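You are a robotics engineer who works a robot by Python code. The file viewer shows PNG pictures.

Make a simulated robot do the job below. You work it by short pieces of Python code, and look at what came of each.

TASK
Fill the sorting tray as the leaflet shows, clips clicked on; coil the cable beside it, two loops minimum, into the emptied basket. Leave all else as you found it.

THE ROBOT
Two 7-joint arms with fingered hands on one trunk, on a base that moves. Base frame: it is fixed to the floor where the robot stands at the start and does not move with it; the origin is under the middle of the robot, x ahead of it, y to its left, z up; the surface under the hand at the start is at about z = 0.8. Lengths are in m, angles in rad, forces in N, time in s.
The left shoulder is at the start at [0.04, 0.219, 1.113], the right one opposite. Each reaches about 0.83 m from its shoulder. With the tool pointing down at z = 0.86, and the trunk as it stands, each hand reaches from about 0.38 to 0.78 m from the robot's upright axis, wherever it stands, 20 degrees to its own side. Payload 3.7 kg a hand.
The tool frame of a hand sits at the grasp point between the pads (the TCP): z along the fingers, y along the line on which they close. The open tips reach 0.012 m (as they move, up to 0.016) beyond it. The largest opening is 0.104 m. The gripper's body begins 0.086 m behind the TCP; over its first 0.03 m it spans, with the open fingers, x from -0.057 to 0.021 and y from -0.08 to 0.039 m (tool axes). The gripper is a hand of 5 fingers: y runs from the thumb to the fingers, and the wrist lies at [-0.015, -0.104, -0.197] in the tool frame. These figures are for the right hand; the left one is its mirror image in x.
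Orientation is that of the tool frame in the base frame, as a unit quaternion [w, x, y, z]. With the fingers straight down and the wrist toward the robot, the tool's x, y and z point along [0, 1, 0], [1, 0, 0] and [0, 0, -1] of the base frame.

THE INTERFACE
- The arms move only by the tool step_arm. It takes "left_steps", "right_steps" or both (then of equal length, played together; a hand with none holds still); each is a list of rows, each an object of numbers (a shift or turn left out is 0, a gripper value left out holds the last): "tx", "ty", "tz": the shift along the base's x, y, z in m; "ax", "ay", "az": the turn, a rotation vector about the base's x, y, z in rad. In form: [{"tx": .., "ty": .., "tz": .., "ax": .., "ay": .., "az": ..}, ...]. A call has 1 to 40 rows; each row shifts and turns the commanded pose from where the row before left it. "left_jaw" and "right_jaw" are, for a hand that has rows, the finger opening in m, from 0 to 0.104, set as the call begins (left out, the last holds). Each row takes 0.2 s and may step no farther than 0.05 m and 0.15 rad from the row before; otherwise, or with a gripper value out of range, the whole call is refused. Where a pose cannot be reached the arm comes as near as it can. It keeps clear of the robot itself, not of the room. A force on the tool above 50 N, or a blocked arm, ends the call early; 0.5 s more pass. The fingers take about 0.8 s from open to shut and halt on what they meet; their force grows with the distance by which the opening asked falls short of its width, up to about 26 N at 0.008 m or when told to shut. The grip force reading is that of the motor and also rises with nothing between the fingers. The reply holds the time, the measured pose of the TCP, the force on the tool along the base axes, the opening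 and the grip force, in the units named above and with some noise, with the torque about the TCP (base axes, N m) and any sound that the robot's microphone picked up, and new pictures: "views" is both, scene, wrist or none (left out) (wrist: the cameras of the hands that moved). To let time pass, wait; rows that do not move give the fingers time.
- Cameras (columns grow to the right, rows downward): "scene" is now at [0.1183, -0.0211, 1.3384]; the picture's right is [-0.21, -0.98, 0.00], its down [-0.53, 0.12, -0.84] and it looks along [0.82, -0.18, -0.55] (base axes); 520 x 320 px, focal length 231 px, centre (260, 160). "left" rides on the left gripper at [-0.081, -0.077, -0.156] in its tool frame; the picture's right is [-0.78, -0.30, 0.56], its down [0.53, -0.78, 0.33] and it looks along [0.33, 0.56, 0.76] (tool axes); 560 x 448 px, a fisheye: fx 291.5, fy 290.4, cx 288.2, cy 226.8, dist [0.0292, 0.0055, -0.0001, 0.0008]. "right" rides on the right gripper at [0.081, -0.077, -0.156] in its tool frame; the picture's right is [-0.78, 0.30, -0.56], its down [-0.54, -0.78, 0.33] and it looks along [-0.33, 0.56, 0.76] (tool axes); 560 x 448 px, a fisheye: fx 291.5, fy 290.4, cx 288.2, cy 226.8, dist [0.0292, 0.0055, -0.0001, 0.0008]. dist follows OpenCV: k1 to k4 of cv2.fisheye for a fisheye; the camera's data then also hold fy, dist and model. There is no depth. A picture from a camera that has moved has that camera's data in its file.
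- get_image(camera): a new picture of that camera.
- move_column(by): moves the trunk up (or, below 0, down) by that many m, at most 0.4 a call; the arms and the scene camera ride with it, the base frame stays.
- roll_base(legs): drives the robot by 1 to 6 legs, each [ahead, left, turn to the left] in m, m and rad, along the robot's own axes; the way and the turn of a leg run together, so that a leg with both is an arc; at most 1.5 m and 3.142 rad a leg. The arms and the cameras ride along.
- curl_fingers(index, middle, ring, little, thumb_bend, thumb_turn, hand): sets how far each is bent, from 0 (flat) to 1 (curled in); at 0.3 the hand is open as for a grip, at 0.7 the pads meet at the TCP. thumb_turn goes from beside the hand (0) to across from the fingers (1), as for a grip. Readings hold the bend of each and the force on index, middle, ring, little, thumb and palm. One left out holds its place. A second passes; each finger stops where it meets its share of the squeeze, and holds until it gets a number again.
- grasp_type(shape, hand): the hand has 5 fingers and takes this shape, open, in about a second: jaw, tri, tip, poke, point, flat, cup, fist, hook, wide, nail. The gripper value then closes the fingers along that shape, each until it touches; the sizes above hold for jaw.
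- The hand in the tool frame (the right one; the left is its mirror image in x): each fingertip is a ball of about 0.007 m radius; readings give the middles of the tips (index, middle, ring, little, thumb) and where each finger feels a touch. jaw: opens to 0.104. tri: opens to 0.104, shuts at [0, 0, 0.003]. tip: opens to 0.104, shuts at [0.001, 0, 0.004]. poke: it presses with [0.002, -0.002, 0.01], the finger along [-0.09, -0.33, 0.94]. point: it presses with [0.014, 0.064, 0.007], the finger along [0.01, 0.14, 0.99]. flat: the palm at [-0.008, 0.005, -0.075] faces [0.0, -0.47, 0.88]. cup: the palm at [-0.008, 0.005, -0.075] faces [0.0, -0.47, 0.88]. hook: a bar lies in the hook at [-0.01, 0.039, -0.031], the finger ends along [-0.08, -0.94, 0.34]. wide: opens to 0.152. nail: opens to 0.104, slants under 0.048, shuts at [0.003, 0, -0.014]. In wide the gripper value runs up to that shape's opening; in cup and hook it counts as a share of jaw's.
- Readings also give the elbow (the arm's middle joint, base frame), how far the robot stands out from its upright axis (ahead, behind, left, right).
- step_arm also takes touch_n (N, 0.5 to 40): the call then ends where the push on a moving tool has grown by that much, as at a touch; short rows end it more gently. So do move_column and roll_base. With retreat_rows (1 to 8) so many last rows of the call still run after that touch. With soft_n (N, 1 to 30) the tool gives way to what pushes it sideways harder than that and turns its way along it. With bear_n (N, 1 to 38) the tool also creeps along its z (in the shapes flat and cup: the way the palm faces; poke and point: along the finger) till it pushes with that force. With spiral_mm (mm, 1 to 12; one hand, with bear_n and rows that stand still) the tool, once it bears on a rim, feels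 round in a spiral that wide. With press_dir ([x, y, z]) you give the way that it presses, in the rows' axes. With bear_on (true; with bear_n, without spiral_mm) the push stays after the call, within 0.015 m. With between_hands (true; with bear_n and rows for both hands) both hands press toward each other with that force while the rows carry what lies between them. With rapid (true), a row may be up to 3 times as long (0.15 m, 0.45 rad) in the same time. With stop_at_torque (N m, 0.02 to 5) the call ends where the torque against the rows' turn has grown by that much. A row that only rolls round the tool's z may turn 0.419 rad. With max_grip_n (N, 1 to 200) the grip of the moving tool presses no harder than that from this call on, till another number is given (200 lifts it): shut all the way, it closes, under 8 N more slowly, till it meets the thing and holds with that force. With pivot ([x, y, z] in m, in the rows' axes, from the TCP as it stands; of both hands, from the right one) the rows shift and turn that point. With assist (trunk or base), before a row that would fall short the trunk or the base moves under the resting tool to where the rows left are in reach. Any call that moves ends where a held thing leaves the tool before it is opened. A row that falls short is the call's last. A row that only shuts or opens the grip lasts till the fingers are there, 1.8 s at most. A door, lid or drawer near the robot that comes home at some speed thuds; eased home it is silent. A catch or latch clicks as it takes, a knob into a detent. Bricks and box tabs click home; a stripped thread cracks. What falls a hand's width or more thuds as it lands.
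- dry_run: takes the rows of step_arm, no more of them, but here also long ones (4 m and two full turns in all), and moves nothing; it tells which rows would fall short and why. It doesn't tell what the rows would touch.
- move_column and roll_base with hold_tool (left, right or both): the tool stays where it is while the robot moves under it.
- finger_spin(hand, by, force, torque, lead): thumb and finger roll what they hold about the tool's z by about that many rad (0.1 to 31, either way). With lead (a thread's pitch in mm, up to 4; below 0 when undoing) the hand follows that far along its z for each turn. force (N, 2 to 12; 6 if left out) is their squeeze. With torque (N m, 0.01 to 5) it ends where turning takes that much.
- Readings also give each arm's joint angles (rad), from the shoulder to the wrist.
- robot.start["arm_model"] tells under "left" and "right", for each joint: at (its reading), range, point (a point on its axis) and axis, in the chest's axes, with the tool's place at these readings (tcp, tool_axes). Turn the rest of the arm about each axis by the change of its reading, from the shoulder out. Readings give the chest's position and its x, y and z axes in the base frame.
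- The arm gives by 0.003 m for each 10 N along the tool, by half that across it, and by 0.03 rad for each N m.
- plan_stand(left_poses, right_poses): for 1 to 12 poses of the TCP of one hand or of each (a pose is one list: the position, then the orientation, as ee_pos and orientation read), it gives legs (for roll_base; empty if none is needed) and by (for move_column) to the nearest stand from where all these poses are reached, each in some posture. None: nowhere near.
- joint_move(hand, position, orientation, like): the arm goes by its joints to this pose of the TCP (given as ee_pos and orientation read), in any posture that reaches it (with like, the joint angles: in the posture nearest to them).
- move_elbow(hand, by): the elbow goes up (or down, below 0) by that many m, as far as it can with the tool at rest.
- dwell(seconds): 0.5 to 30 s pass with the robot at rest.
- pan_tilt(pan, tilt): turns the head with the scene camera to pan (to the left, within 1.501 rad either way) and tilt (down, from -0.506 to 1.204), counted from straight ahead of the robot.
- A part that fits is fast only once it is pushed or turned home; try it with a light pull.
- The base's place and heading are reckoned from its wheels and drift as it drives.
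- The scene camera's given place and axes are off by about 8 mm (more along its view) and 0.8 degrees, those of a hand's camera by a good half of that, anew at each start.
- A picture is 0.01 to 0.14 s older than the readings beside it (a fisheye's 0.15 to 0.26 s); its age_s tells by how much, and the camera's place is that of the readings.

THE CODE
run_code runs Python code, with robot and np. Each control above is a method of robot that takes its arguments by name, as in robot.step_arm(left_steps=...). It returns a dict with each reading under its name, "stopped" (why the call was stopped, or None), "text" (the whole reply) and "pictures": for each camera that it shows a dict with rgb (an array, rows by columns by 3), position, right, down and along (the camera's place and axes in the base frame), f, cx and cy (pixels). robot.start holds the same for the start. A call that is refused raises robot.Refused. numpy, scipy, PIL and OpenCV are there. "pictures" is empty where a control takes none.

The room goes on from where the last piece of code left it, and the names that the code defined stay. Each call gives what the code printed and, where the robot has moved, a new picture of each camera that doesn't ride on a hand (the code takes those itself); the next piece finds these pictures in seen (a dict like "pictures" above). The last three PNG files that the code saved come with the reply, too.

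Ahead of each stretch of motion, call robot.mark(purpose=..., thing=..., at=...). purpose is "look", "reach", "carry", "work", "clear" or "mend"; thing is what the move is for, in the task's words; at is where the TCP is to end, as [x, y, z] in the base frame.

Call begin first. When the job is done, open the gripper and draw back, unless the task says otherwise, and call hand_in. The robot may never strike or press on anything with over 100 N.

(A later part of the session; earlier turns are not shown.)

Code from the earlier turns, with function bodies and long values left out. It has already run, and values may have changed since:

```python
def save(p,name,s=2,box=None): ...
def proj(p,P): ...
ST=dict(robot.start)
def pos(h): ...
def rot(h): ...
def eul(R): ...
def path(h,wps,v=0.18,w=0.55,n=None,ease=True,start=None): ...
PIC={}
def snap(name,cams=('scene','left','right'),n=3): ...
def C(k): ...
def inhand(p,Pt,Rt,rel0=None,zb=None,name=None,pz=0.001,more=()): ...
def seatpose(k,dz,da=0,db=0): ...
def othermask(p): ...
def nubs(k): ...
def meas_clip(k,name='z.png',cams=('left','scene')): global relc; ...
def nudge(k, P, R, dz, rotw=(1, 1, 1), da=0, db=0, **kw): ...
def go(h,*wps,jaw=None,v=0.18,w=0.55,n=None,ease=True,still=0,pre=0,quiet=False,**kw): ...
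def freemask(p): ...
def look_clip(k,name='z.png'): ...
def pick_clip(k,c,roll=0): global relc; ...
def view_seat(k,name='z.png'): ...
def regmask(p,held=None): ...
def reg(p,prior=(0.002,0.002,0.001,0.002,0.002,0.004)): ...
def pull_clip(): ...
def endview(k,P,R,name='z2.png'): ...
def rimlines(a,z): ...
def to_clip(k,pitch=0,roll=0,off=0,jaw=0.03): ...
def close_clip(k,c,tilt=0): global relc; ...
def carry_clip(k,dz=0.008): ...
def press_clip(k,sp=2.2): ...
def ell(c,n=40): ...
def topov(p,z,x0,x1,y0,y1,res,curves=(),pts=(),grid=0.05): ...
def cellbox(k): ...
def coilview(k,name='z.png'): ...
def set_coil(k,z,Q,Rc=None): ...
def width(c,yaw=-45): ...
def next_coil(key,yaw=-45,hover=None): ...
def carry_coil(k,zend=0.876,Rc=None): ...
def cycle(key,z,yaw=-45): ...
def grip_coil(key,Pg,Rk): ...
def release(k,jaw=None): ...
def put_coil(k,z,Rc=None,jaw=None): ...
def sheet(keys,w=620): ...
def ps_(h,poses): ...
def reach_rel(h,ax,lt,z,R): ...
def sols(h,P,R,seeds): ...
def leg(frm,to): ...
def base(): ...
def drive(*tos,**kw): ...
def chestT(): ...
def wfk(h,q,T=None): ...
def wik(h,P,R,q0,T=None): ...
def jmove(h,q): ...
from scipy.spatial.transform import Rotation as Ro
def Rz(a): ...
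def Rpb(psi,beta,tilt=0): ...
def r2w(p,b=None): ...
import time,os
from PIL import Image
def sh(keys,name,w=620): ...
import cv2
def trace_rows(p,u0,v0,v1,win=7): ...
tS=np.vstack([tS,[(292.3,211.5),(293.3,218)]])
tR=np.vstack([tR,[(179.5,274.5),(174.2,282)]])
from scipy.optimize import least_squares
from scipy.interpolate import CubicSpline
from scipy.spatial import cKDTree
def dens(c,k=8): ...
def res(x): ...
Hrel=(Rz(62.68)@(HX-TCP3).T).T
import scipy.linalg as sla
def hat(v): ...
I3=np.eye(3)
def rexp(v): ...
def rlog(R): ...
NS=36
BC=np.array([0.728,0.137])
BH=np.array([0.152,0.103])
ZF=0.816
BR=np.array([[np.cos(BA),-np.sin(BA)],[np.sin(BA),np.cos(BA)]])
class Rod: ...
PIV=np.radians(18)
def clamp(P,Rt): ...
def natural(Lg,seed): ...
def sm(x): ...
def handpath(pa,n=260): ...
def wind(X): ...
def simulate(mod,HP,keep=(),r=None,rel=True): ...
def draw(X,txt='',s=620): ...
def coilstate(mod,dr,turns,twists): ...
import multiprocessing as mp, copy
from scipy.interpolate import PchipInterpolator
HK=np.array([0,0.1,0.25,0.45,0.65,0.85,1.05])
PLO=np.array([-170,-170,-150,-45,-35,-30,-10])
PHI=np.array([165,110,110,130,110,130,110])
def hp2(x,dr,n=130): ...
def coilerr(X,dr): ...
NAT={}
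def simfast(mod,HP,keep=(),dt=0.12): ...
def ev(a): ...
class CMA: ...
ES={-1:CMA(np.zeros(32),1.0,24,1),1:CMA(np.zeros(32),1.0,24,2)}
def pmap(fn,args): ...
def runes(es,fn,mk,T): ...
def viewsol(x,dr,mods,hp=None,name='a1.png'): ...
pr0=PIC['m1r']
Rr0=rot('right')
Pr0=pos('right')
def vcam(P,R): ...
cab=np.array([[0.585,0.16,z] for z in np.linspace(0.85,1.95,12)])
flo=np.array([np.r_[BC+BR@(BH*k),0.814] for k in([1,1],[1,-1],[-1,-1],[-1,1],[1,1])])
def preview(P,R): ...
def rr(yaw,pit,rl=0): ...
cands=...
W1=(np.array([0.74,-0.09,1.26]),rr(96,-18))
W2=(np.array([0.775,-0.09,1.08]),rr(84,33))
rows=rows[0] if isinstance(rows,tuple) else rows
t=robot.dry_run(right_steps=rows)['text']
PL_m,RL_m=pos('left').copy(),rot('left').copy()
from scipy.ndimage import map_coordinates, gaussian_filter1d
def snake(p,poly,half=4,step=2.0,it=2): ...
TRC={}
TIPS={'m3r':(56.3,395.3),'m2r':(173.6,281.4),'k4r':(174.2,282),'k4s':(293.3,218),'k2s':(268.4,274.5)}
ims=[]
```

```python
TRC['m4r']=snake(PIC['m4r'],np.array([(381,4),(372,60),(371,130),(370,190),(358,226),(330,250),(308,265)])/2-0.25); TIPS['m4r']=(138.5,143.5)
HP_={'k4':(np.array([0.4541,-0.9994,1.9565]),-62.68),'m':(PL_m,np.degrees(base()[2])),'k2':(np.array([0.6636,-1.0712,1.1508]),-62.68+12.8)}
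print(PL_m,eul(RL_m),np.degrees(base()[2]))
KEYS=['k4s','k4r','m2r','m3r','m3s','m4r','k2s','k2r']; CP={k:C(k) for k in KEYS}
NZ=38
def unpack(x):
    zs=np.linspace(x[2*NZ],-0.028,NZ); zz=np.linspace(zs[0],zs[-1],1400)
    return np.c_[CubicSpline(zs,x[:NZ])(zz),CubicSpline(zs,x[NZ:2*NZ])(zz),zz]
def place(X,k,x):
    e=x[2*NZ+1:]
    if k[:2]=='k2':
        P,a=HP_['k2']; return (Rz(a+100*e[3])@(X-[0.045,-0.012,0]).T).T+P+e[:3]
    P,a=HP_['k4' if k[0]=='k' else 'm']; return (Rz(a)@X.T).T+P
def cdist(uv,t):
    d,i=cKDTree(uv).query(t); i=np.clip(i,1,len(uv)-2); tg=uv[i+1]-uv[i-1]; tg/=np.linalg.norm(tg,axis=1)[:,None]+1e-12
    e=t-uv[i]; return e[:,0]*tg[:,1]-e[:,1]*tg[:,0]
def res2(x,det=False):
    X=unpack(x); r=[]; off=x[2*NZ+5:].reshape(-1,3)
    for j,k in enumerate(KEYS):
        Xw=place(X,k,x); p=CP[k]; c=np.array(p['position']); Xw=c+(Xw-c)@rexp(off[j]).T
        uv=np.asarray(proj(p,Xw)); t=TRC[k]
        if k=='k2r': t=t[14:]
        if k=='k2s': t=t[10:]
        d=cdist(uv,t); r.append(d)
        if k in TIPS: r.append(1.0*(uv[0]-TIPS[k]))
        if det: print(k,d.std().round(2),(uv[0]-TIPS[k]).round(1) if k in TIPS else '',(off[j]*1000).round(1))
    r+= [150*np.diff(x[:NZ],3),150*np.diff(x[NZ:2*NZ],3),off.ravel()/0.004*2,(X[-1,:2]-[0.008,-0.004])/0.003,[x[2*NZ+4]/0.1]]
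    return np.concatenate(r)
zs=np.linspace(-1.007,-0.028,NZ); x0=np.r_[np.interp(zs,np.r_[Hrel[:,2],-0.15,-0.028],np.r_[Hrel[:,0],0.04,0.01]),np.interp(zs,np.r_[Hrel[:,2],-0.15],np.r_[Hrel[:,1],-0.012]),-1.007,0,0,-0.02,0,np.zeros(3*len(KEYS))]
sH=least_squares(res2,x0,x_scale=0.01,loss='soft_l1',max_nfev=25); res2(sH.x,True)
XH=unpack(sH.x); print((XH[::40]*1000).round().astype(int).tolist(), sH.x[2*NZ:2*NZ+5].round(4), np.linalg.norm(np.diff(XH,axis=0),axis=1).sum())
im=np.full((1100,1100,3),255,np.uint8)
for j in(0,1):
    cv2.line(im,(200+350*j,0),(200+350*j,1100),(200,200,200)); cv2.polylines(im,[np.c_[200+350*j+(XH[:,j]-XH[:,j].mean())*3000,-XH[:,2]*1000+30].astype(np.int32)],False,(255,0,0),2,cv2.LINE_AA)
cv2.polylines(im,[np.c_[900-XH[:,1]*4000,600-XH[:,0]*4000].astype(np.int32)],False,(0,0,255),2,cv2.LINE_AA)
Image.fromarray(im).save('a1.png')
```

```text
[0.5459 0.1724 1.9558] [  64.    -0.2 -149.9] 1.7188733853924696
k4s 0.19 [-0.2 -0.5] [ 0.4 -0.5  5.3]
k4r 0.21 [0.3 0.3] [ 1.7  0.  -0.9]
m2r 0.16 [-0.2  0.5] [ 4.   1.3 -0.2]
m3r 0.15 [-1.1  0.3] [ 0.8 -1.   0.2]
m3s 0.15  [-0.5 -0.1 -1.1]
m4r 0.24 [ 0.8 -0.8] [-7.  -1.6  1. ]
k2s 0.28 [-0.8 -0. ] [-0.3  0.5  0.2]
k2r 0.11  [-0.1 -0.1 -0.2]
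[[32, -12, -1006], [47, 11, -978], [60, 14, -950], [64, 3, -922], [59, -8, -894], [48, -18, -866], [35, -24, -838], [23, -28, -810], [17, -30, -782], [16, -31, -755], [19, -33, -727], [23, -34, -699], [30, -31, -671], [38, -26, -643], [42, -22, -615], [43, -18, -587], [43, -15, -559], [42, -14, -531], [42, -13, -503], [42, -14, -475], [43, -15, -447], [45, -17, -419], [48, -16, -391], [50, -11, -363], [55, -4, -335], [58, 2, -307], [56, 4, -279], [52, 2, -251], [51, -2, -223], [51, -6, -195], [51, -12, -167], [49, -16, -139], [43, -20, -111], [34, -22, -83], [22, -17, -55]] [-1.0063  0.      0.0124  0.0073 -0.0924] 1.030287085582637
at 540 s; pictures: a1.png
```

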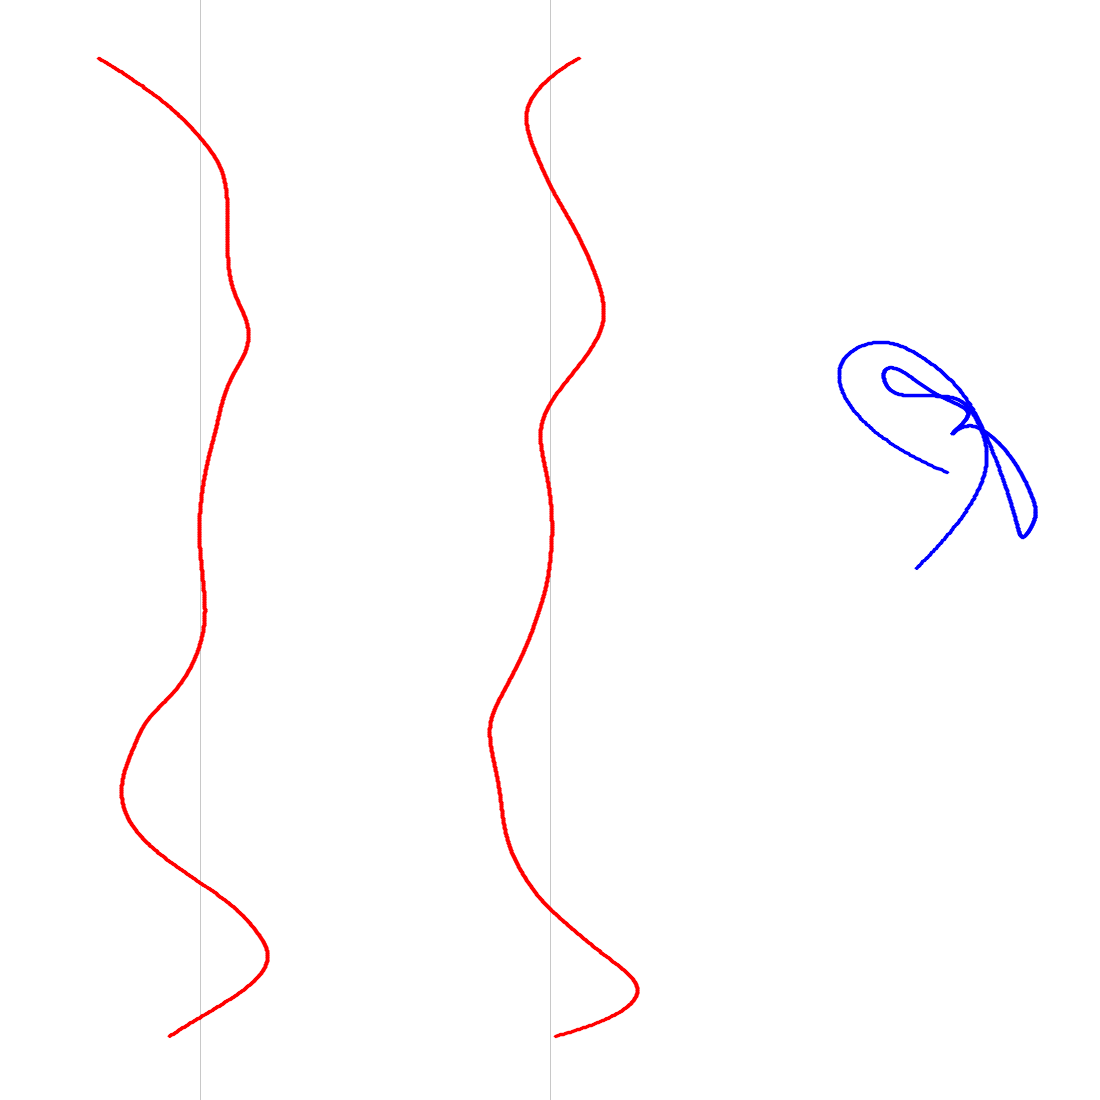

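```python
LS=1.032/NS
SN=np.r_[0,np.cumsum(np.r_[0.022,np.full(NS,LS)])]
def bsdf(X):
    # signed clearance to the basket's wall/rim solid, and its normal
    u=(X[:,:2]-BC)@BR; h=X[:,2]-ZF; e=np.abs(u)-(BH-0.002)-0.2*np.minimum(h,0.06)[:,None]
    return u,h,e
class Rod(Rod):
    def pens(s,X):
        u,h,e=bsdf(X); rr_=0.012; top=0.056-h
        a=e+rr_; b=(top+0*e.T).T; b2=rr_-b; a2=rr_-e   # distances outside the core box, edge rounded
        ax=np.maximum(rr_-e,0); az=np.maximum(rr_-b,0); d=np.sqrt(ax*ax+az*az)+1e-9
        pen=np.maximum(rr_-d,0)+np.maximum(np.minimum(e-rr_,b-rr_),0)
        deep=d<1e-6; nx=np.where(deep,(e<b)*1.,ax/d); nz=np.where(deep,(e>=b)*1.,az/d)
        return np.maximum(-h,0),pen,(nx*np.sign(u),nz)
    def step(s,P,Rc,dt=0.05,it=7):
        n=s.n; kc=LS/0.0004; m=s.w/9.81/dt**2; Xo=s.X; Xp=Xo+s.V*dt*0.9; Ro_=s.R; kp=300.*s.held; kr=3.*s.held
        cr=s.B/LS*0.006; eps=4e-5
        x0=s.x0.copy(); R=s.R.copy(); RoT=Ro_.transpose(0,2,1)
        def geo(x0,R):
            X=s.nodes(x0,R); L=rlog(np.concatenate([R[:-1].transpose(0,2,1)@R[1:],R@RoT,(R[0]@Rc.T)[None]])); O=L[:NS]; dr=L[NS:-1]; rc=L[-1]; d=O-s.O0
            pz,pw,sg=s.pens(X); D=X-Xo; sl=np.sqrt((D*D).sum(1)+eps**2)
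            E=0.5*(s.K*d*d).sum()+s.w@X[:,2]+0.5*kc*(pz@pz+(pw*pw).sum())+0.5*m@((X-Xp)**2).sum(1)+0.5*cr*(dr*dr).sum()+0.5*kp*((x0-P)**2).sum()+0.5*kr*rc@rc
            return E,(X,O,d,pz,pw,sg,D,sl,dr,rc)
        fl=s.lam; E,c=geo(x0,R); slp=np.sqrt((s.V*s.V).sum(1))*dt; ii=np.arange(1,n+1)
        for k in range(it):
            X,O,d,pz,pw,sg,D,sl,dr,rc=c
            fw=s.mu*fl/(np.maximum(sl,slp) if k==0 else sl)
            g=m[:,None]*(X-Xp)+fw[:,None]*D; g[:,2]+=s.w-kc*(pz+(pw*sg[1]).sum(1)); g[:,:2]+=(kc*pw*sg[0])@BR.T; g[0]+=kp*(x0-P)
            Wd=np.repeat((m+fw)[:,None],3,1); on=pw>0; Wd[:,2]+=kc*((pz>0)+(on*sg[1]).sum(1)); Wd[:,:2]+=kc*on*np.abs(sg[0]); Wd[0]+=kp
            F=np.cumsum(g[::-1],0)[::-1]; Wc=np.cumsum(Wd[::-1],0)[::-1]
            t=R[:,:,0]; e=t*s.len[:,None]; S=np.concatenate([I3[None],-hat(e)])
            G=(F[:,None,:]@S)[:,0]
            Sa=S.transpose(0,2,1).reshape(-1,3); H=Sa@(Sa*np.repeat(Wc,3,0)).T   # valid where column block >= row block
            Ho=hat(O); A=(I3+0.5*Ho+(Ho@Ho)/12)@R[1:].transpose(0,2,1)
            gj=((s.K*d)[:,None,:]@A)[:,0]; Hj=A.transpose(0,2,1)@(s.K[:,:,None]*A)
            G[2:]+=gj; G[1:-1]-=gj; G[1:]+=cr*dr; G[1]+=kr*rc
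            Dg=np.maximum(-(F[1:]*e).sum(1),0)[:,None,None]*(I3-t[:,:,None]*t[:,None,:])+cr*I3
            Dg[1:]+=Hj; Dg[:-1]+=Hj; Dg[0]+=kr*I3
            H4=H.reshape(n+1,3,n+1,3); H4[ii,:,ii,:]+=Dg; H4[ii[:-1],:,ii[1:],:]-=Hj
            dx=-sla.lapack.dposv(H.T,G.ravel(),lower=1,overwrite_a=1)[1].reshape(-1,3)
            al=min(1,0.4/(np.abs(dx[1:]).max()+1e-9)); E0=E+s.mu*fl@sl
            for _ in range(5):
                x1=x0+al*dx[0]; R1=rexp(al*dx[1:])@R; E1,c1=geo(x1,R1)
                if E1+s.mu*fl@c1[7]<E0: break
                al*=0.4
            x0,R,E,c=x1,R1,E1,c1
            if k>=2 and k%2==0: fl=0.5*fl+0.5*np.minimum(kc*(c[3]+c[4].sum(1)),0.25)
        X=c[0]; s.lam=0.5*fl+0.5*np.minimum(kc*(c[3]+c[4].sum(1)),0.25); s.V=(X-Xo)/dt; s.X=X; s.x0=x0; s.R=R
        s.rim=getattr(s,'rim',0)+((c[4].sum(1)>0)&(X[:,2]>ZF+0.035)).any(); s.slip=getattr(s,'slip',0)+s.lam@c[7]
def natural(Lg,seed):
    rg=np.random.default_rng(seed); P,Rc=clamp(np.zeros(3),Rpb(62.3,149.9))
    sk=np.r_[0,np.cumsum(np.linalg.norm(np.diff(XH[::-1],axis=0),axis=1))]; ss=np.linspace(0,sk[-1],NS+1)
    Xs=np.c_[[np.interp(ss,sk,XH[::-1,j]) for j in range(3)]].T
    if seed: Xs[:,:2]+=gaussian_filter1d(rg.normal(0,0.003,(NS+1,2)),2.5,axis=0)
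    T=np.diff(Xs,axis=0); T/=np.linalg.norm(T,axis=1)[:,None]; R=[Rc]
    for t in T:
        a=np.cross(R[-1][:,0],t); R.append(rexp(a*np.arcsin(np.linalg.norm(a))/(np.linalg.norm(a)+1e-12))@R[-1])
    R=np.array(R); r=Rod(Lg,0.5,1,np.zeros((NS,3))); X=r.nodes(P,R); O=rlog(R[:-1].transpose(0,2,1)@R[1:]); O0=O.copy()
    for j in range(NS):
        M=np.cross(X[j+2:]-X[j+1],np.outer(r.w[j+2:],[0,0,-1.])).sum(0); Ml=R[j+1].T@M
        O0[j]=O[j]-Ml/(r.K[j]*[0.8,1,1])
    k=np.linalg.norm(O0[:,1:],axis=1)/LS; O0[:3]*=np.array([0.3,0.6,0.8])[:,None]
    return O0,sk[-1],k
NAT.clear()
for Lg in(0.09,0.1,0.11):
    O0,L_,k=natural(Lg,0); print(Lg,k.round(0).astype(int).tolist(),np.degrees(np.arctan2(O0[:,2],O0[:,1])).round(-1).astype(int).tolist())
r=Rod(0.1,0.6,0.8,natural(0.1,0)[0]); P,Rc=clamp([0.55,0.17,1.957],Rpb(62.3,150)); r.init(P,Rc)
for i in range(30): r.step(P,Rc,dt=1)
print(((r.X[1::3]-[0.55,0.17,1.957])*1000).round().astype(int).tolist())
ENS=[(0.1,0.6,0.8,0),(0.09,0.45,0.7,1),(0.11,0.8,0.8,2),(0.095,0.9,1.0,3),(0.105,0.45,0.7,4)]
t0=time.time(); viewsol(ES[-1].m,-1,ENS); print(time.time()-t0)
```

```text
0.09 [20, 30, 22, 14, 13, 13, 13, 17, 21, 28, 35, 25, 10, 9, 8, 4, 4, 4, 4, 5, 6, 6, 7, 10, 20, 17, 18, 20, 18, 12, 8, 8, 11, 17, 21, 14] [-180, 140, 100, 60, 10, -20, -60, -80, -90, -80, -70, -70, -50, 10, 10, -40, -80, -100, -80, -60, -20, -10, 20, 70, 100, 100, 120, 120, 120, 100, 60, 20, -10, -50, -90, -100]
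0.1 [13, 22, 17, 11, 11, 10, 9, 12, 15, 22, 28, 19, 6, 8, 6, 2, 3, 3, 3, 4, 5, 5, 5, 8, 16, 13, 14, 16, 15, 10, 7, 7, 10, 16, 21, 14] [-170, 130, 90, 60, 10, -20, -60, -80, -90, -90, -70, -70, -50, 20, 20, -40, -90, -100, -80, -60, -30, -10, 10, 70, 100, 100, 120, 130, 120, 100, 50, 20, -10, -50, -90, -110]
0.11 [9, 16, 14, 10, 9, 9, 7, 9, 11, 17, 23, 15, 4, 7, 6, 2, 2, 3, 2, 3, 5, 5, 5, 6, 14, 10, 12, 13, 12, 8, 6, 7, 9, 15, 20, 14] [-170, 130, 80, 60, 0, -20, -60, -80, -100, -90, -70, -60, -50, 30, 20, -40, -100, -110, -90, -70, -30, -20, 10, 60, 100, 110, 130, 130, 120, 100, 50, 10, -10, -50, -90, -110]
[[4, -2, -32], [29, -15, -112], [37, -2, -197], [39, 10, -282], [37, -4, -366], [30, -10, -451], [28, -9, -536], [29, -16, -622], [12, -31, -705], [4, -27, -790], [32, -15, -870], [48, 15, -948], [18, -7, -1018]]
[([0.867, 0.153, 1.83], 115), ([0.641, 0.007, 1.75], 82), ([0.447, 0.023, 1.67], 22), ([0.53, 0.134, 1.59], -17), ([0.728, 0.216, 1.51], -34), ([0.698, 0.192, 1.43], -37), ([0.853, 0.178, 1.351], -35), ([0.804, 0.1, 1.272], -44), ([0.528, 0.075, 1.19], -80), ([0.441, 0.205, 1.109], -105), ([0.454, 0.196, 1.03], -63), ([0.53, 0.195, 0.952], -44), ([0.614, 0.165, 0.875], -56)]
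1.3670463562011719
at 540 s; pictures: a1.png
```

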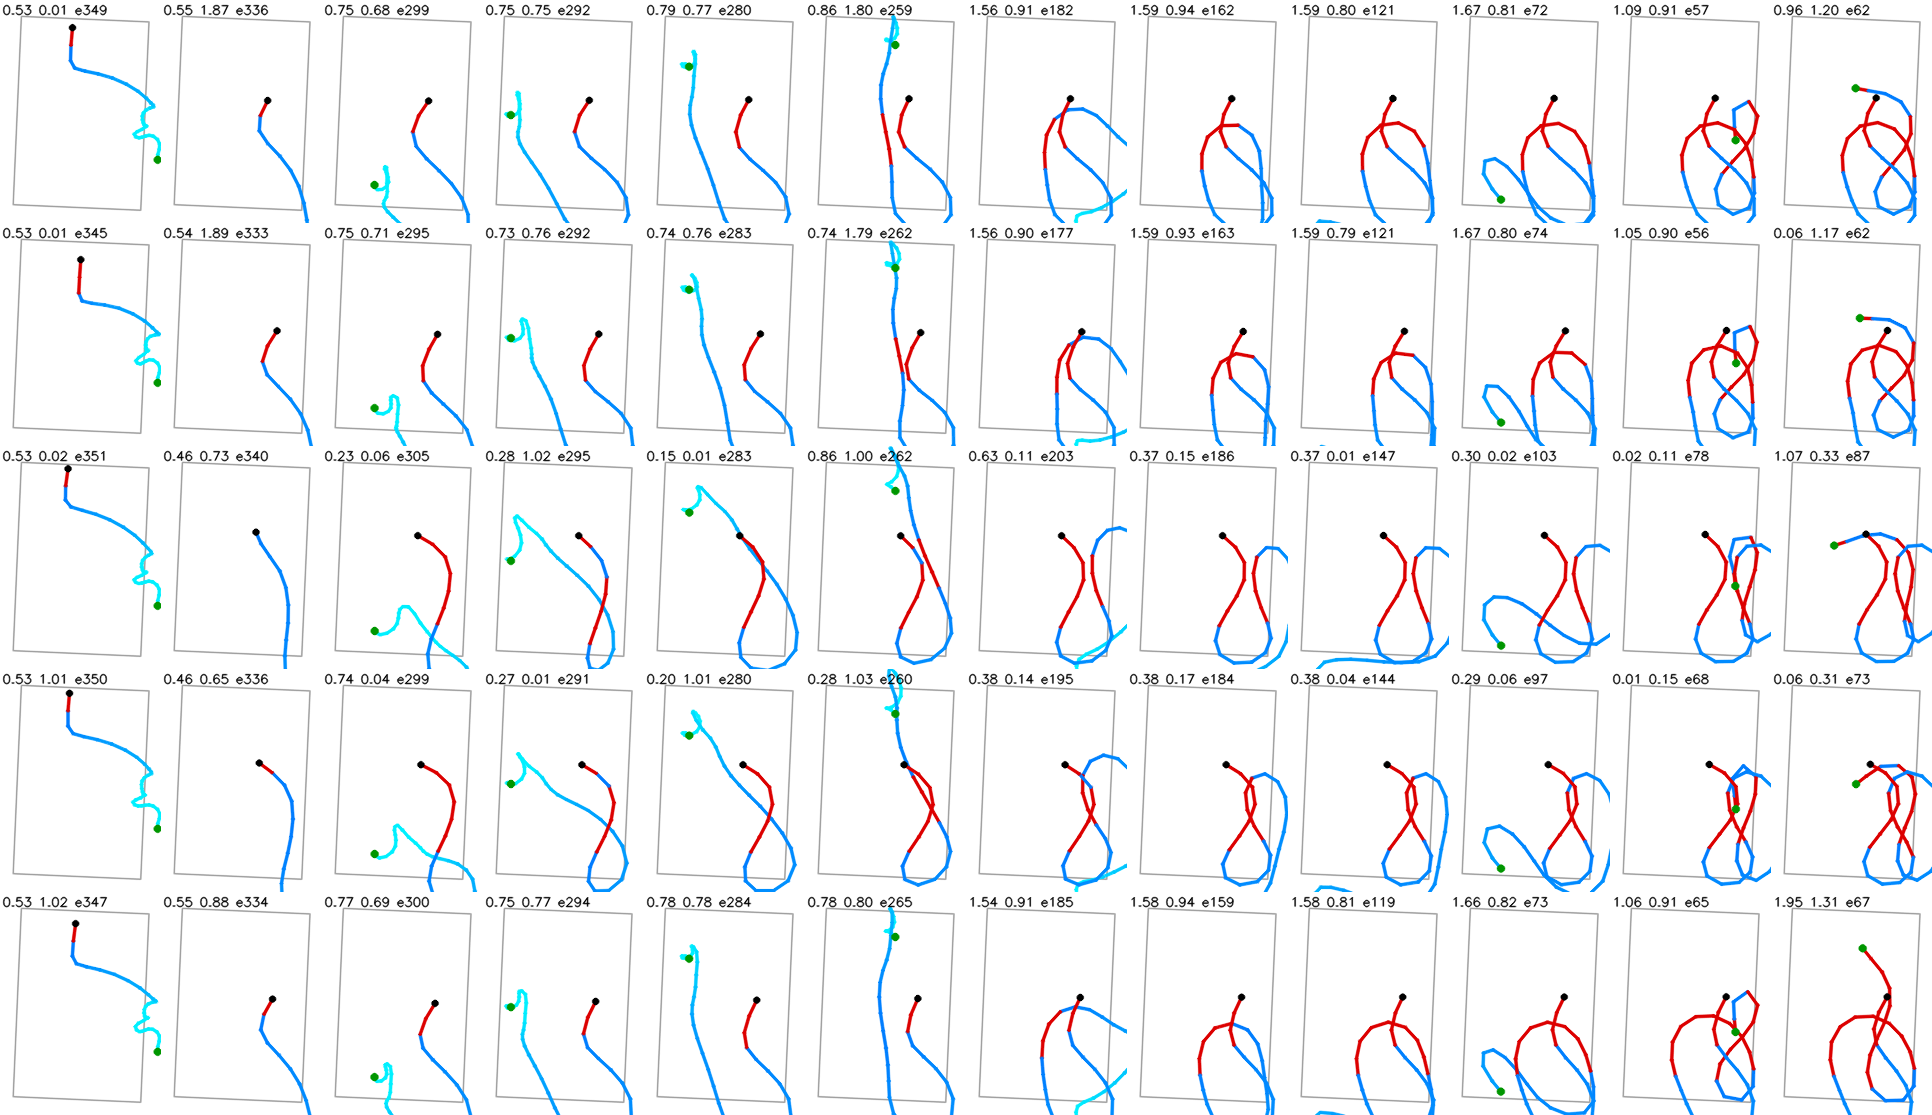

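```python
SHO=np.array([0.2205,0.1315,1.232]); WR=np.array([0.015,-0.104,-0.197]); PIN=np.array([-0.003,0,-0.015])
for Lg in(0.09,0.1,0.11,0.12):
    o=[]
    for be,pv in((149.9,18),(90,13)):
        r=Rod(Lg,0.6,0.8,natural(Lg,0)[0]); Rt=Rpb(62.3,be); P=np.array([0.55,0.17,2.2])+Rt@PIN; Rc=Rt@rexp(np.array([0,np.radians(pv),0])); r.init(P,Rc)
        for i in range(25): r.step(P,Rc,dt=1)
        o.append(((r.X[8:].mean(0)[:2]-[0.55,0.17])@[0.885,-0.465]))
    print(Lg,np.round(o,4),'measured 0.0435 -0.012')
HB=[0,0.08,0.25,0.45,0.65,1.0,1.1]; BB=[0,8,30,80,100,140,150]
def poses(xy,h,psi,beta=None):
    beta=np.interp(h,HB,BB) if beta is None else beta
    Rt=Ro.from_euler('z',psi[:,None],degrees=True).as_matrix()@Rpb(0,0)@Ro.from_euler('y',-beta[:,None],degrees=True).as_matrix()
    xd=(Rt@rexp(np.array([0,PIV,0])))[:,:,0]; P=np.c_[xy-xd[:,:2]*0.06*sm(h/0.25)[:,None],ZF+h]-Rt@PIN
    return P,Rt
def reachpen(P,Rt):
    d=np.linalg.norm(P+Rt@WR-SHO,axis=1); return np.maximum(d-0.595,0).max()+np.maximum(0.25-d,0).max()
def hp1(x,dr,n=76):
    u=np.linspace(0,1,n); h=1.0-0.58*u; ph=np.radians(180*x[0]+dr*(1-h)/0.068*57.3); nk=8
    xy=np.c_[0.68+0.09*np.cos(ph),0.138+0.09*np.sin(ph)]+0.035*CubicSpline(np.linspace(0,1,nk),x[1:1+2*nk].reshape(nk,2))(u)
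    p0=np.array([80,70,50,20,-10.]) if dr<0 else np.array([10,20,40,60,80.])
    psi=PchipInterpolator(np.linspace(0,1,5),p0+35*x[1+2*nk:])(u); psi=np.clip(psi,np.interp(h,HK,PLO),np.interp(h,HK,PHI))
    return poses(xy,h,psi)
def start_rod(mod,P0,R0):
    if mod not in NAT: NAT[mod]=natural(mod[0],mod[3])[0]
    r=Rod(*mod[:3],NAT[mod]); P,Rc=clamp(P0,R0); P=P+[0,0,0.08]; r.init(P,Rc)
    for i in range(6): r.step(P,Rc,dt=1.0,it=5)
    r.V*=0; r.rim=0; r.slip=0
    for i in range(6): r.step(P-[0,0,0.08*(i+1)/6],Rc,dt=0.2,it=3)
    return r
def play(r,P,Rt,keep=(),dt=0.15,rel=False):
    fr=[]; Pc=P+Rt@PIN; Rc=Rt@rexp(np.array([0,PIV,0]))
    for i in range(len(P)):
        r.step(Pc[i],Rc[i],dt=dt,it=6)
        if i in keep: fr.append(r.X.copy())
    if rel:
        r.held=False
        for i in range(14): r.step(Pc[-1],Rc[-1],dt=0.12,it=7)
    return fr+[r.X.copy()]
def arcerr(X,dr,s0,rad=0.068):
    k=SN>s0; z=X[k,0]+1j*X[k,1]; e=rad*np.exp(-1j*dr*SN[k]/rad); ec=e-e.mean(); zc=z-z.mean(); a=(zc*np.conj(ec)).mean(); a/=abs(a)
    c=z.mean()-a*e.mean(); c=np.clip(c.real,0.655,0.76)+1j*np.clip(c.imag,0.122,0.152)
    return np.sqrt((abs(z-c-a*e)**2).mean())
def ev1(a):
    x,dr,mod=a; P,Rt=hp1(x,dr); r=start_rod(mod,P[0],Rt[0]); play(r,P,Rt)
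    e=arcerr(r.X,dr,0.5)+0.0003*r.rim+0.3*reachpen(P,Rt)+0.0005*np.mean(x[1:]**2)+0.1*max(r.X[SN>0.65,2].max()-ZF-0.02,0)
    return e if np.isfinite(e) else 1
E1={}
for dr in(-1,1):
    for ph in(0.5,1.0,1.5):
        x0=np.zeros(22); x0[0]=ph; es=CMA(x0,0.9,20,int(ph*10)+dr+2); es.C[0,0]=0.04; E1[dr,ph]=es
        runes(es,ev1,lambda x,g:(x,dr,ENS[g%5]),45)
```

```text
0.09 [ 0.0274 -0.0179] measured 0.0435 -0.012
0.1 [ 0.0293 -0.0206] measured 0.0435 -0.012
0.11 [ 0.031  -0.0236] measured 0.0435 -0.012
0.12 [ 0.0327 -0.0268] measured 0.0435 -0.012
46 32 0.49 [[13, 25], [16, 27], [17, 26], [8, 18], [18, 39], [11, 16], [13, 21], [11, 26], [8, 18], [16, 40], [9, 14], [12, 24]]
45 31 0.41 [[13, 42], [12, 23], [13, 21], [14, 23], [11, 18], [16, 41], [9, 15], [11, 18], [14, 20], [9, 16], [20, 40], [10, 15]]
45 31 0.34 [[17, 44], [12, 19], [10, 23], [14, 25], [10, 19], [19, 44], [11, 19], [10, 18], [17, 21], [11, 19], [16, 41], [11, 14]]
46 30 0.4 [[33, 38], [36, 45], [33, 36], [33, 43], [37, 71], [33, 36], [36, 38], [33, 37], [33, 37], [34, 86], [28, 33], [35, 37]]
46 31 0.37 [[45, 53], [41, 48], [40, 44], [42, 49], [36, 42], [44, 49], [39, 42], [37, 41], [41, 46], [36, 38], [44, 51], [39, 40]]
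46 31 0.3 [[38, 41], [33, 37], [31, 37], [44, 69], [28, 35], [37, 46], [32, 36], [33, 34], [41, 49], [28, 30], [39, 43], [32, 33]]
at 540 s; pictures: none, as the robot has not moved
```

```python
def draw2(X,txt='',hand=None,s=520):
    im=np.full((int(0.44*s),int(0.3*s),3),255,np.uint8); f=lambda p:(int((0.287-p[1])*s*16),int((0.93-p[0])*s*16))
    cs=[BC+BR@(BH*k) for k in([1,1],[1,-1],[-1,-1],[-1,1])]
    cv2.polylines(im,[np.array([f(c) for c in cs])],True,(150,150,150),1,cv2.LINE_AA,4)
    for a,b in zip(X[:-1],X[1:]):
        hh=min((a[2]+b[2])/2-ZF,0.3); cv2.line(im,f(a),f(b),(220,0,0) if hh<0.008 else ((200,0,200) if hh<0.025 else (0,int(120+400*hh),255)),2,cv2.LINE_AA,4)
    cv2.circle(im,f(X[-1]),48,(0,0,0),-1,cv2.LINE_AA,4); cv2.circle(im,f(X[0]),56,(0,150,0),-1,cv2.LINE_AA,4)
    cv2.putText(im,txt,(2,14),0,0.42,(0,0,0),1,cv2.LINE_AA); return im
rows=[]
for ph in(0.5,1.0,1.5):
    x=E1[-1,ph].m; P,Rt=hp1(x,-1)
    print([(P[i].round(3).tolist(),int(eul(Rt[i])[0])) for i in range(0,76,10)])
    for mod in(ENS[0],ENS[2]):
        r=start_rod(mod,P[0],Rt[0]); fr=play(r,P,Rt,keep=range(0,76,7))
        rows.append(np.hstack([draw2(X,'h%.2f'%(X[0,2]-ZF)) for X in fr]))
Image.fromarray(np.vstack(rows)).save('a1.png')
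```

```text
[([0.649, 0.148, 1.826], 94), ([0.752, 0.209, 1.746], 88), ([0.821, 0.152, 1.667], 75), ([0.655, 0.051, 1.587], 30), ([0.507, 0.197, 1.508], 6), ([0.588, 0.204, 1.428], 4), ([0.707, 0.117, 1.349], 2), ([0.761, 0.079, 1.269], 1)]
[([0.634, 0.09, 1.826], 115), ([0.609, 0.244, 1.746], 122), ([0.68, 0.185, 1.667], 108), ([0.755, 0.057, 1.587], 50), ([0.58, -0.004, 1.508], -4), ([0.508, 0.081, 1.428], -36), ([0.587, 0.165, 1.349], -40), ([0.728, 0.162, 1.269], 11)]
[([0.65, 0.099, 1.826], 99), ([0.704, 0.302, 1.746], 99), ([0.76, 0.209, 1.667], 97), ([0.757, 0.04, 1.587], 27), ([0.559, 0.022, 1.508], -14), ([0.506, 0.117, 1.428], -18), ([0.632, 0.157, 1.349], -14), ([0.799, 0.153, 1.269], 33)]
at 540 s; pictures: a1.png
```

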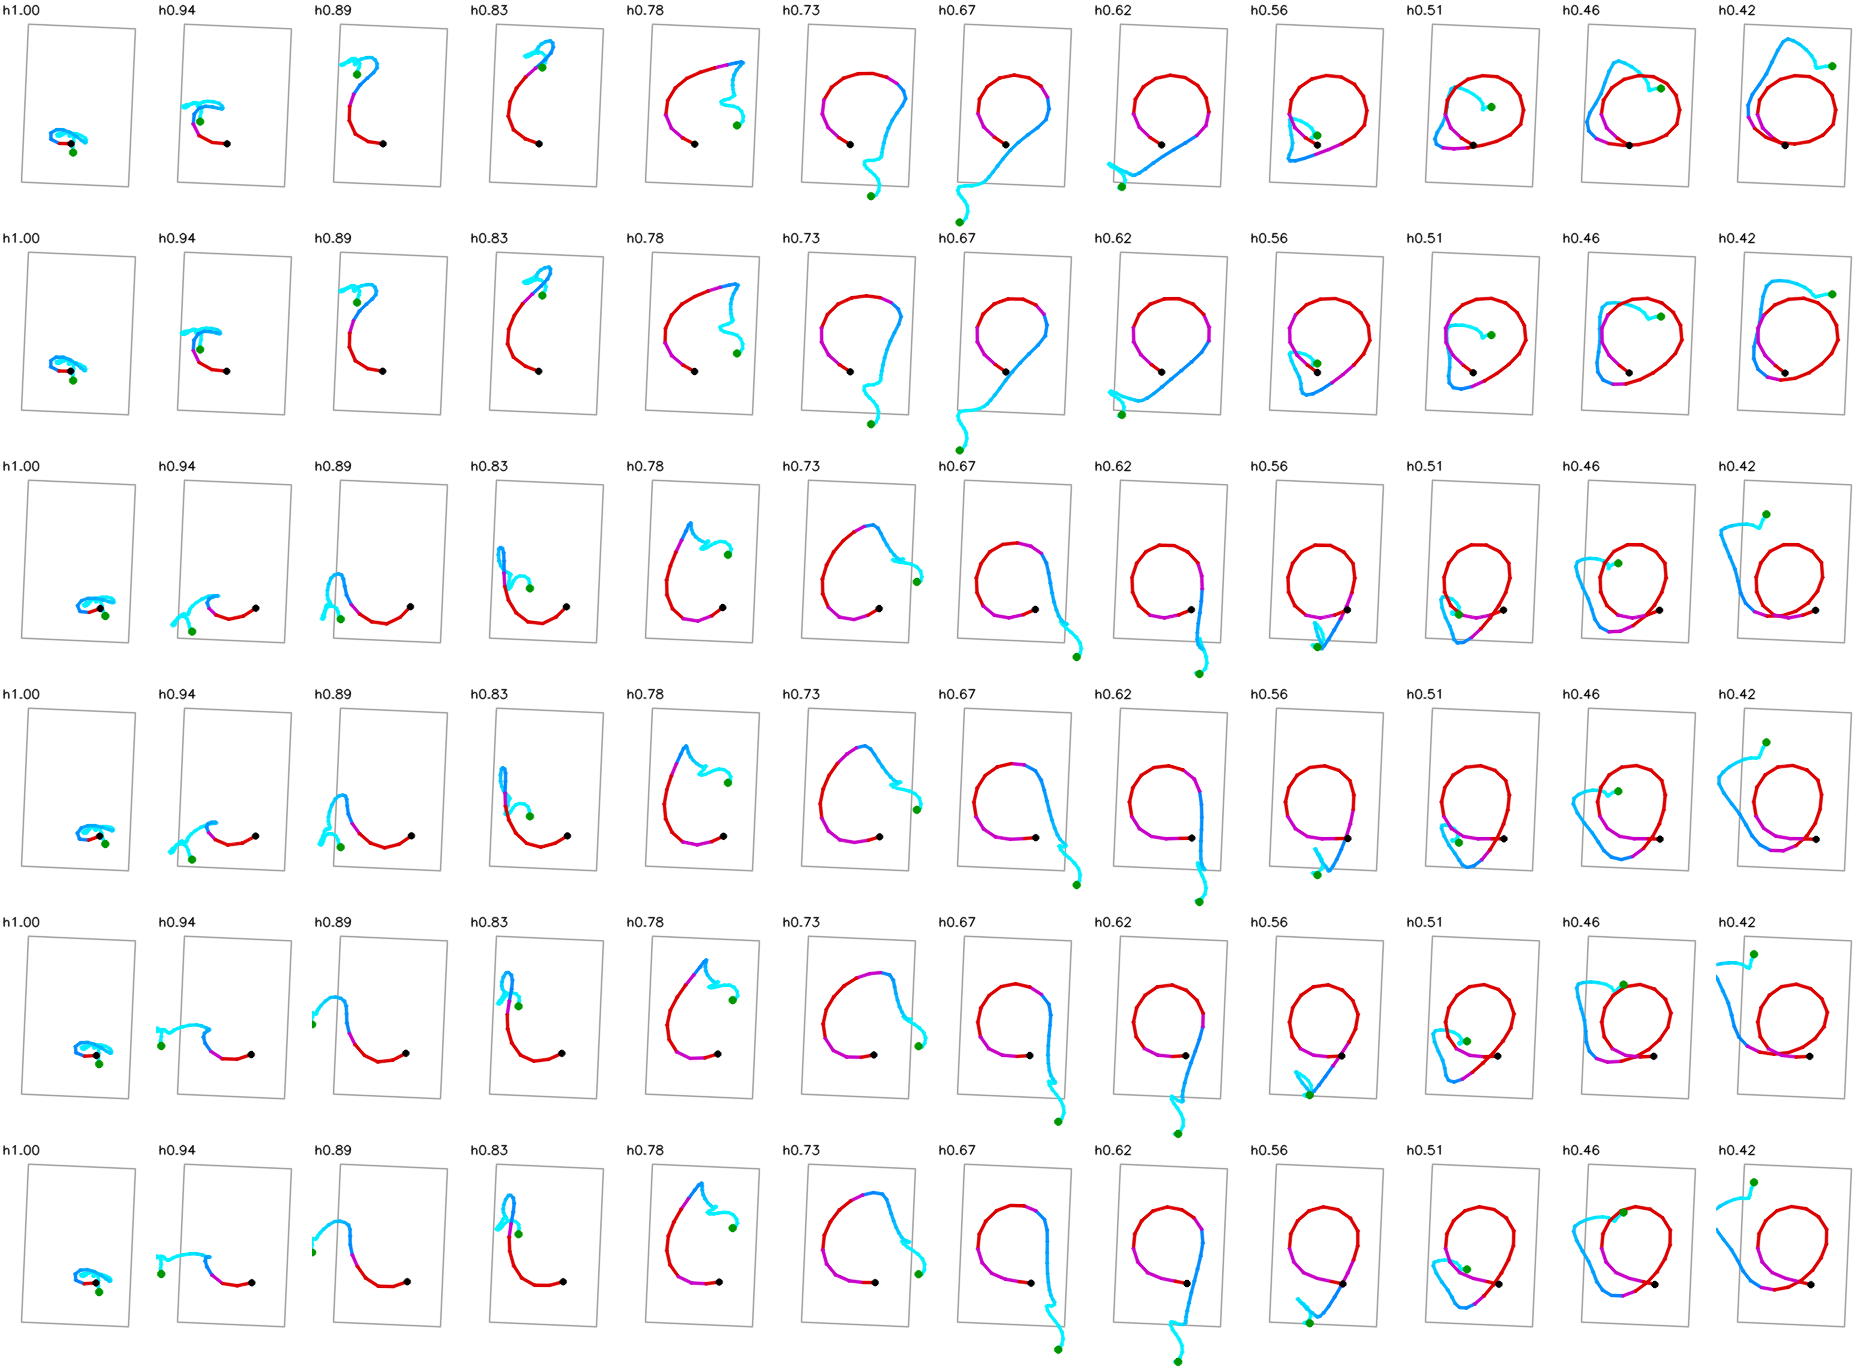

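```python
PIV=np.radians(13); NAT.clear()
ENS=[(0.105,0.6,0.8,0),(0.095,0.45,0.7,1),(0.115,0.8,0.8,2),(0.1,0.9,1.4,3),(0.108,0.45,1.0,4)]
HPTS=np.array([(-0.006,0.03,-0.018),(-0.006,0.058,-0.035),(0,0.066,-0.06),(0,-0.03,-0.018),(0,-0.058,-0.03),(0,-0.066,-0.055),(0.055,0.035,-0.04),(0.06,0.0,-0.045),(0.06,0.045,-0.07),(-0.025,0,-0.015)])
def handpen(P,Rt):
    k=P[:,2]<ZF+0.09
    if not k.any(): return 0
    Q=(P[k,None,:]+np.einsum('nab,kb->nka',Rt[k],HPTS)).reshape(-1,3); u,h,e=bsdf(Q)
    return np.maximum(np.minimum(e.max(1)+0.01,0.066-h),0).max()
def finalcost(r):
    w,t=np.abs(wind(r.X)); d=np.linalg.norm(r.X[:,:2]-r.X[:,:2].mean(0),axis=1)
    return coilerr(r.X,-1)+0.012*min(max(2.35-w,0),1)+0.012*min(max(2.3-t,0),1)+0.0003*r.rim
def hpB(x,xy0,h0,ps0,n):
    u=np.linspace(0,1,n); h=h0+(0.012-h0)*u; nk=(len(x)-6)//2
    c=np.array([0.69,0.137]); ph0=np.arctan2(*(xy0-c)[::-1]); ph=ph0-(h0-h)/0.066*(1+0.15*x[0]); rho=0.10-0.035*sm((0.2-h)/0.2)
    xy=c+rho[:,None]*np.c_[np.cos(ph),np.sin(ph)]
    xy=xy+CubicSpline(np.linspace(0,1,nk+1),np.vstack([xy0-xy[0],0.035*x[6:].reshape(nk,2)]))(u)
    psi=PchipInterpolator(np.linspace(0,1,6),np.r_[ps0,ps0+(np.array([0.1,0.25,0.5,0.8,1])*(-90-ps0))+40*x[1:6]])(u); psi=np.clip(psi,np.interp(h,HK,PLO),np.interp(h,HK,PHI))
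    return poses(xy,h,psi)
def cutstate(P,Rt,i):
    h=(P[i]+Rt[i]@PIN)[2]-ZF; xd=(Rt[i]@rexp(np.array([0,PIV,0])))[:,0]
    return (P[i]+Rt[i]@PIN)[:2]+xd[:2]*0.06*sm(h/0.25),h,np.degrees(np.arctan2(Rt[i][1,1],Rt[i][0,1]))
S2={}
for ph in(0.5,1.0,1.5):
    P,Rt=hp1(E1[-1,ph].m,-1); rs=[]
    for mod in ENS:
        r=start_rod(mod,P[0],Rt[0]); play(r,P[:61],Rt[:61]); rs.append(r)
    S2[ph]=(rs,cutstate(P,Rt,60)); print(S2[ph][1],[round(arcerr(r.X,-1,0.65)*1000) for r in rs])
def ev2(a):
    x,ph,j=a; rs,cs=S2[ph]; r=copy.copy(rs[j]); P,Rt=hpB(x,*cs,72); play(r,P[1:],Rt[1:],rel=True)
    e=finalcost(r)+0.3*reachpen(P,Rt)+0.5*handpen(P,Rt)+0.0005*np.mean(x**2)
    return e if np.isfinite(e) else 1
E2={}
for ph in(0.5,1.0,1.5):
    E2[ph]=CMA(np.zeros(22),0.9,20,int(ph*10)); runes(E2[ph],ev2,lambda x,g:(x,ph,g%5),85)
```

```text
(array([0.70542964, 0.15138424]), np.float64(0.5359999999999999), np.float64(2.4846084499905423)) [11, 6, 16, 6, 38]
(array([0.60938363, 0.19161476]), np.float64(0.5359999999999999), np.float64(-40.70000000000001)) [7, 5, 11, 9, 41]
(array([0.64010626, 0.19117843]), np.float64(0.5359999999999999), np.float64(-13.991571198741363)) [6, 4, 10, 12, 44]
85 55 0.27 [[57, 76], [89, 96], [52, 72], [44, 56], [65, 80], [54, 75], [88, 96], [51, 66], [49, 57], [53, 71], [54, 66], [87, 92]]
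85 55 0.31 [[48, 57], [62, 73], [50, 56], [41, 46], [48, 59], [50, 54], [63, 71], [49, 54], [40, 47], [48, 57], [47, 55], [60, 74]]
86 56 0.18 [[71, 74], [45, 48], [48, 50], [56, 61], [48, 52], [70, 72], [44, 52], [46, 49], [57, 59], [46, 51], [69, 72], [42, 48]]
at 540 s; pictures: none, as the robot has not moved
```

```python
rows=[]
for ph in(0.5,1.0,1.5):
    rs,cs=S2[ph]; P,Rt=hpB(E2[ph].m,*cs,72)
    print([(P[i].round(3).tolist(),int(eul(Rt[i])[0])) for i in list(range(0,72,10))+[71]],reachpen(P,Rt),handpen(P,Rt))
    fin=[]
    for j in range(5):
        r=copy.copy(rs[j]); fr=play(r,P[1:],Rt[1:],keep=list(range(0,71,7))+[70],rel=True); fin.append(draw2(r.X,'%.2f %.2f e%.0f'%(*np.abs(wind(r.X)),1000*coilerr(r.X,-1))))
        if j==0: rows.append(np.hstack([draw2(X,'h%.2f'%(X[0,2]-ZF)) for X in fr]))
    rows.append(np.hstack(fin+[fin[0]*0+255]*7))
Image.fromarray(np.vstack(rows)).save('a1.png')
```

```text
[([0.707, 0.122, 1.349], 2), ([0.86, 0.114, 1.273], 44), ([0.754, 0.036, 1.195], 24), ([0.706, 0.013, 1.118], -41), ([0.648, 0.056, 1.042], -77), ([0.553, 0.164, 0.968], -149), ([0.585, 0.181, 0.894], -170), ([0.694, 0.163, 0.82], -104), ([0.702, 0.151, 0.813], -91)] 0.0 0.0
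[([0.59, 0.169, 1.349], -40), ([0.691, 0.155, 1.273], 35), ([0.765, 0.047, 1.195], 37), ([0.734, -0.002, 1.118], 5), ([0.685, -0.013, 1.042], -63), ([0.586, 0.043, 0.968], -107), ([0.576, 0.101, 0.894], -150), ([0.646, 0.194, 0.82], -170), ([0.644, 0.212, 0.813], -170)] 0.0 0.0015073226360681532
[([0.633, 0.162, 1.349], -14), ([0.668, 0.202, 1.273], -22), ([0.753, 0.146, 1.195], -19), ([0.757, 0.019, 1.118], -14), ([0.644, -0.022, 1.042], -76), ([0.635, 0.128, 0.968], -135), ([0.657, 0.177, 0.894], -157), ([0.646, 0.188, 0.82], -143), ([0.637, 0.199, 0.813], -140)] 0.0 0.00020767365420550597
at 540 s; pictures: a1.png
```

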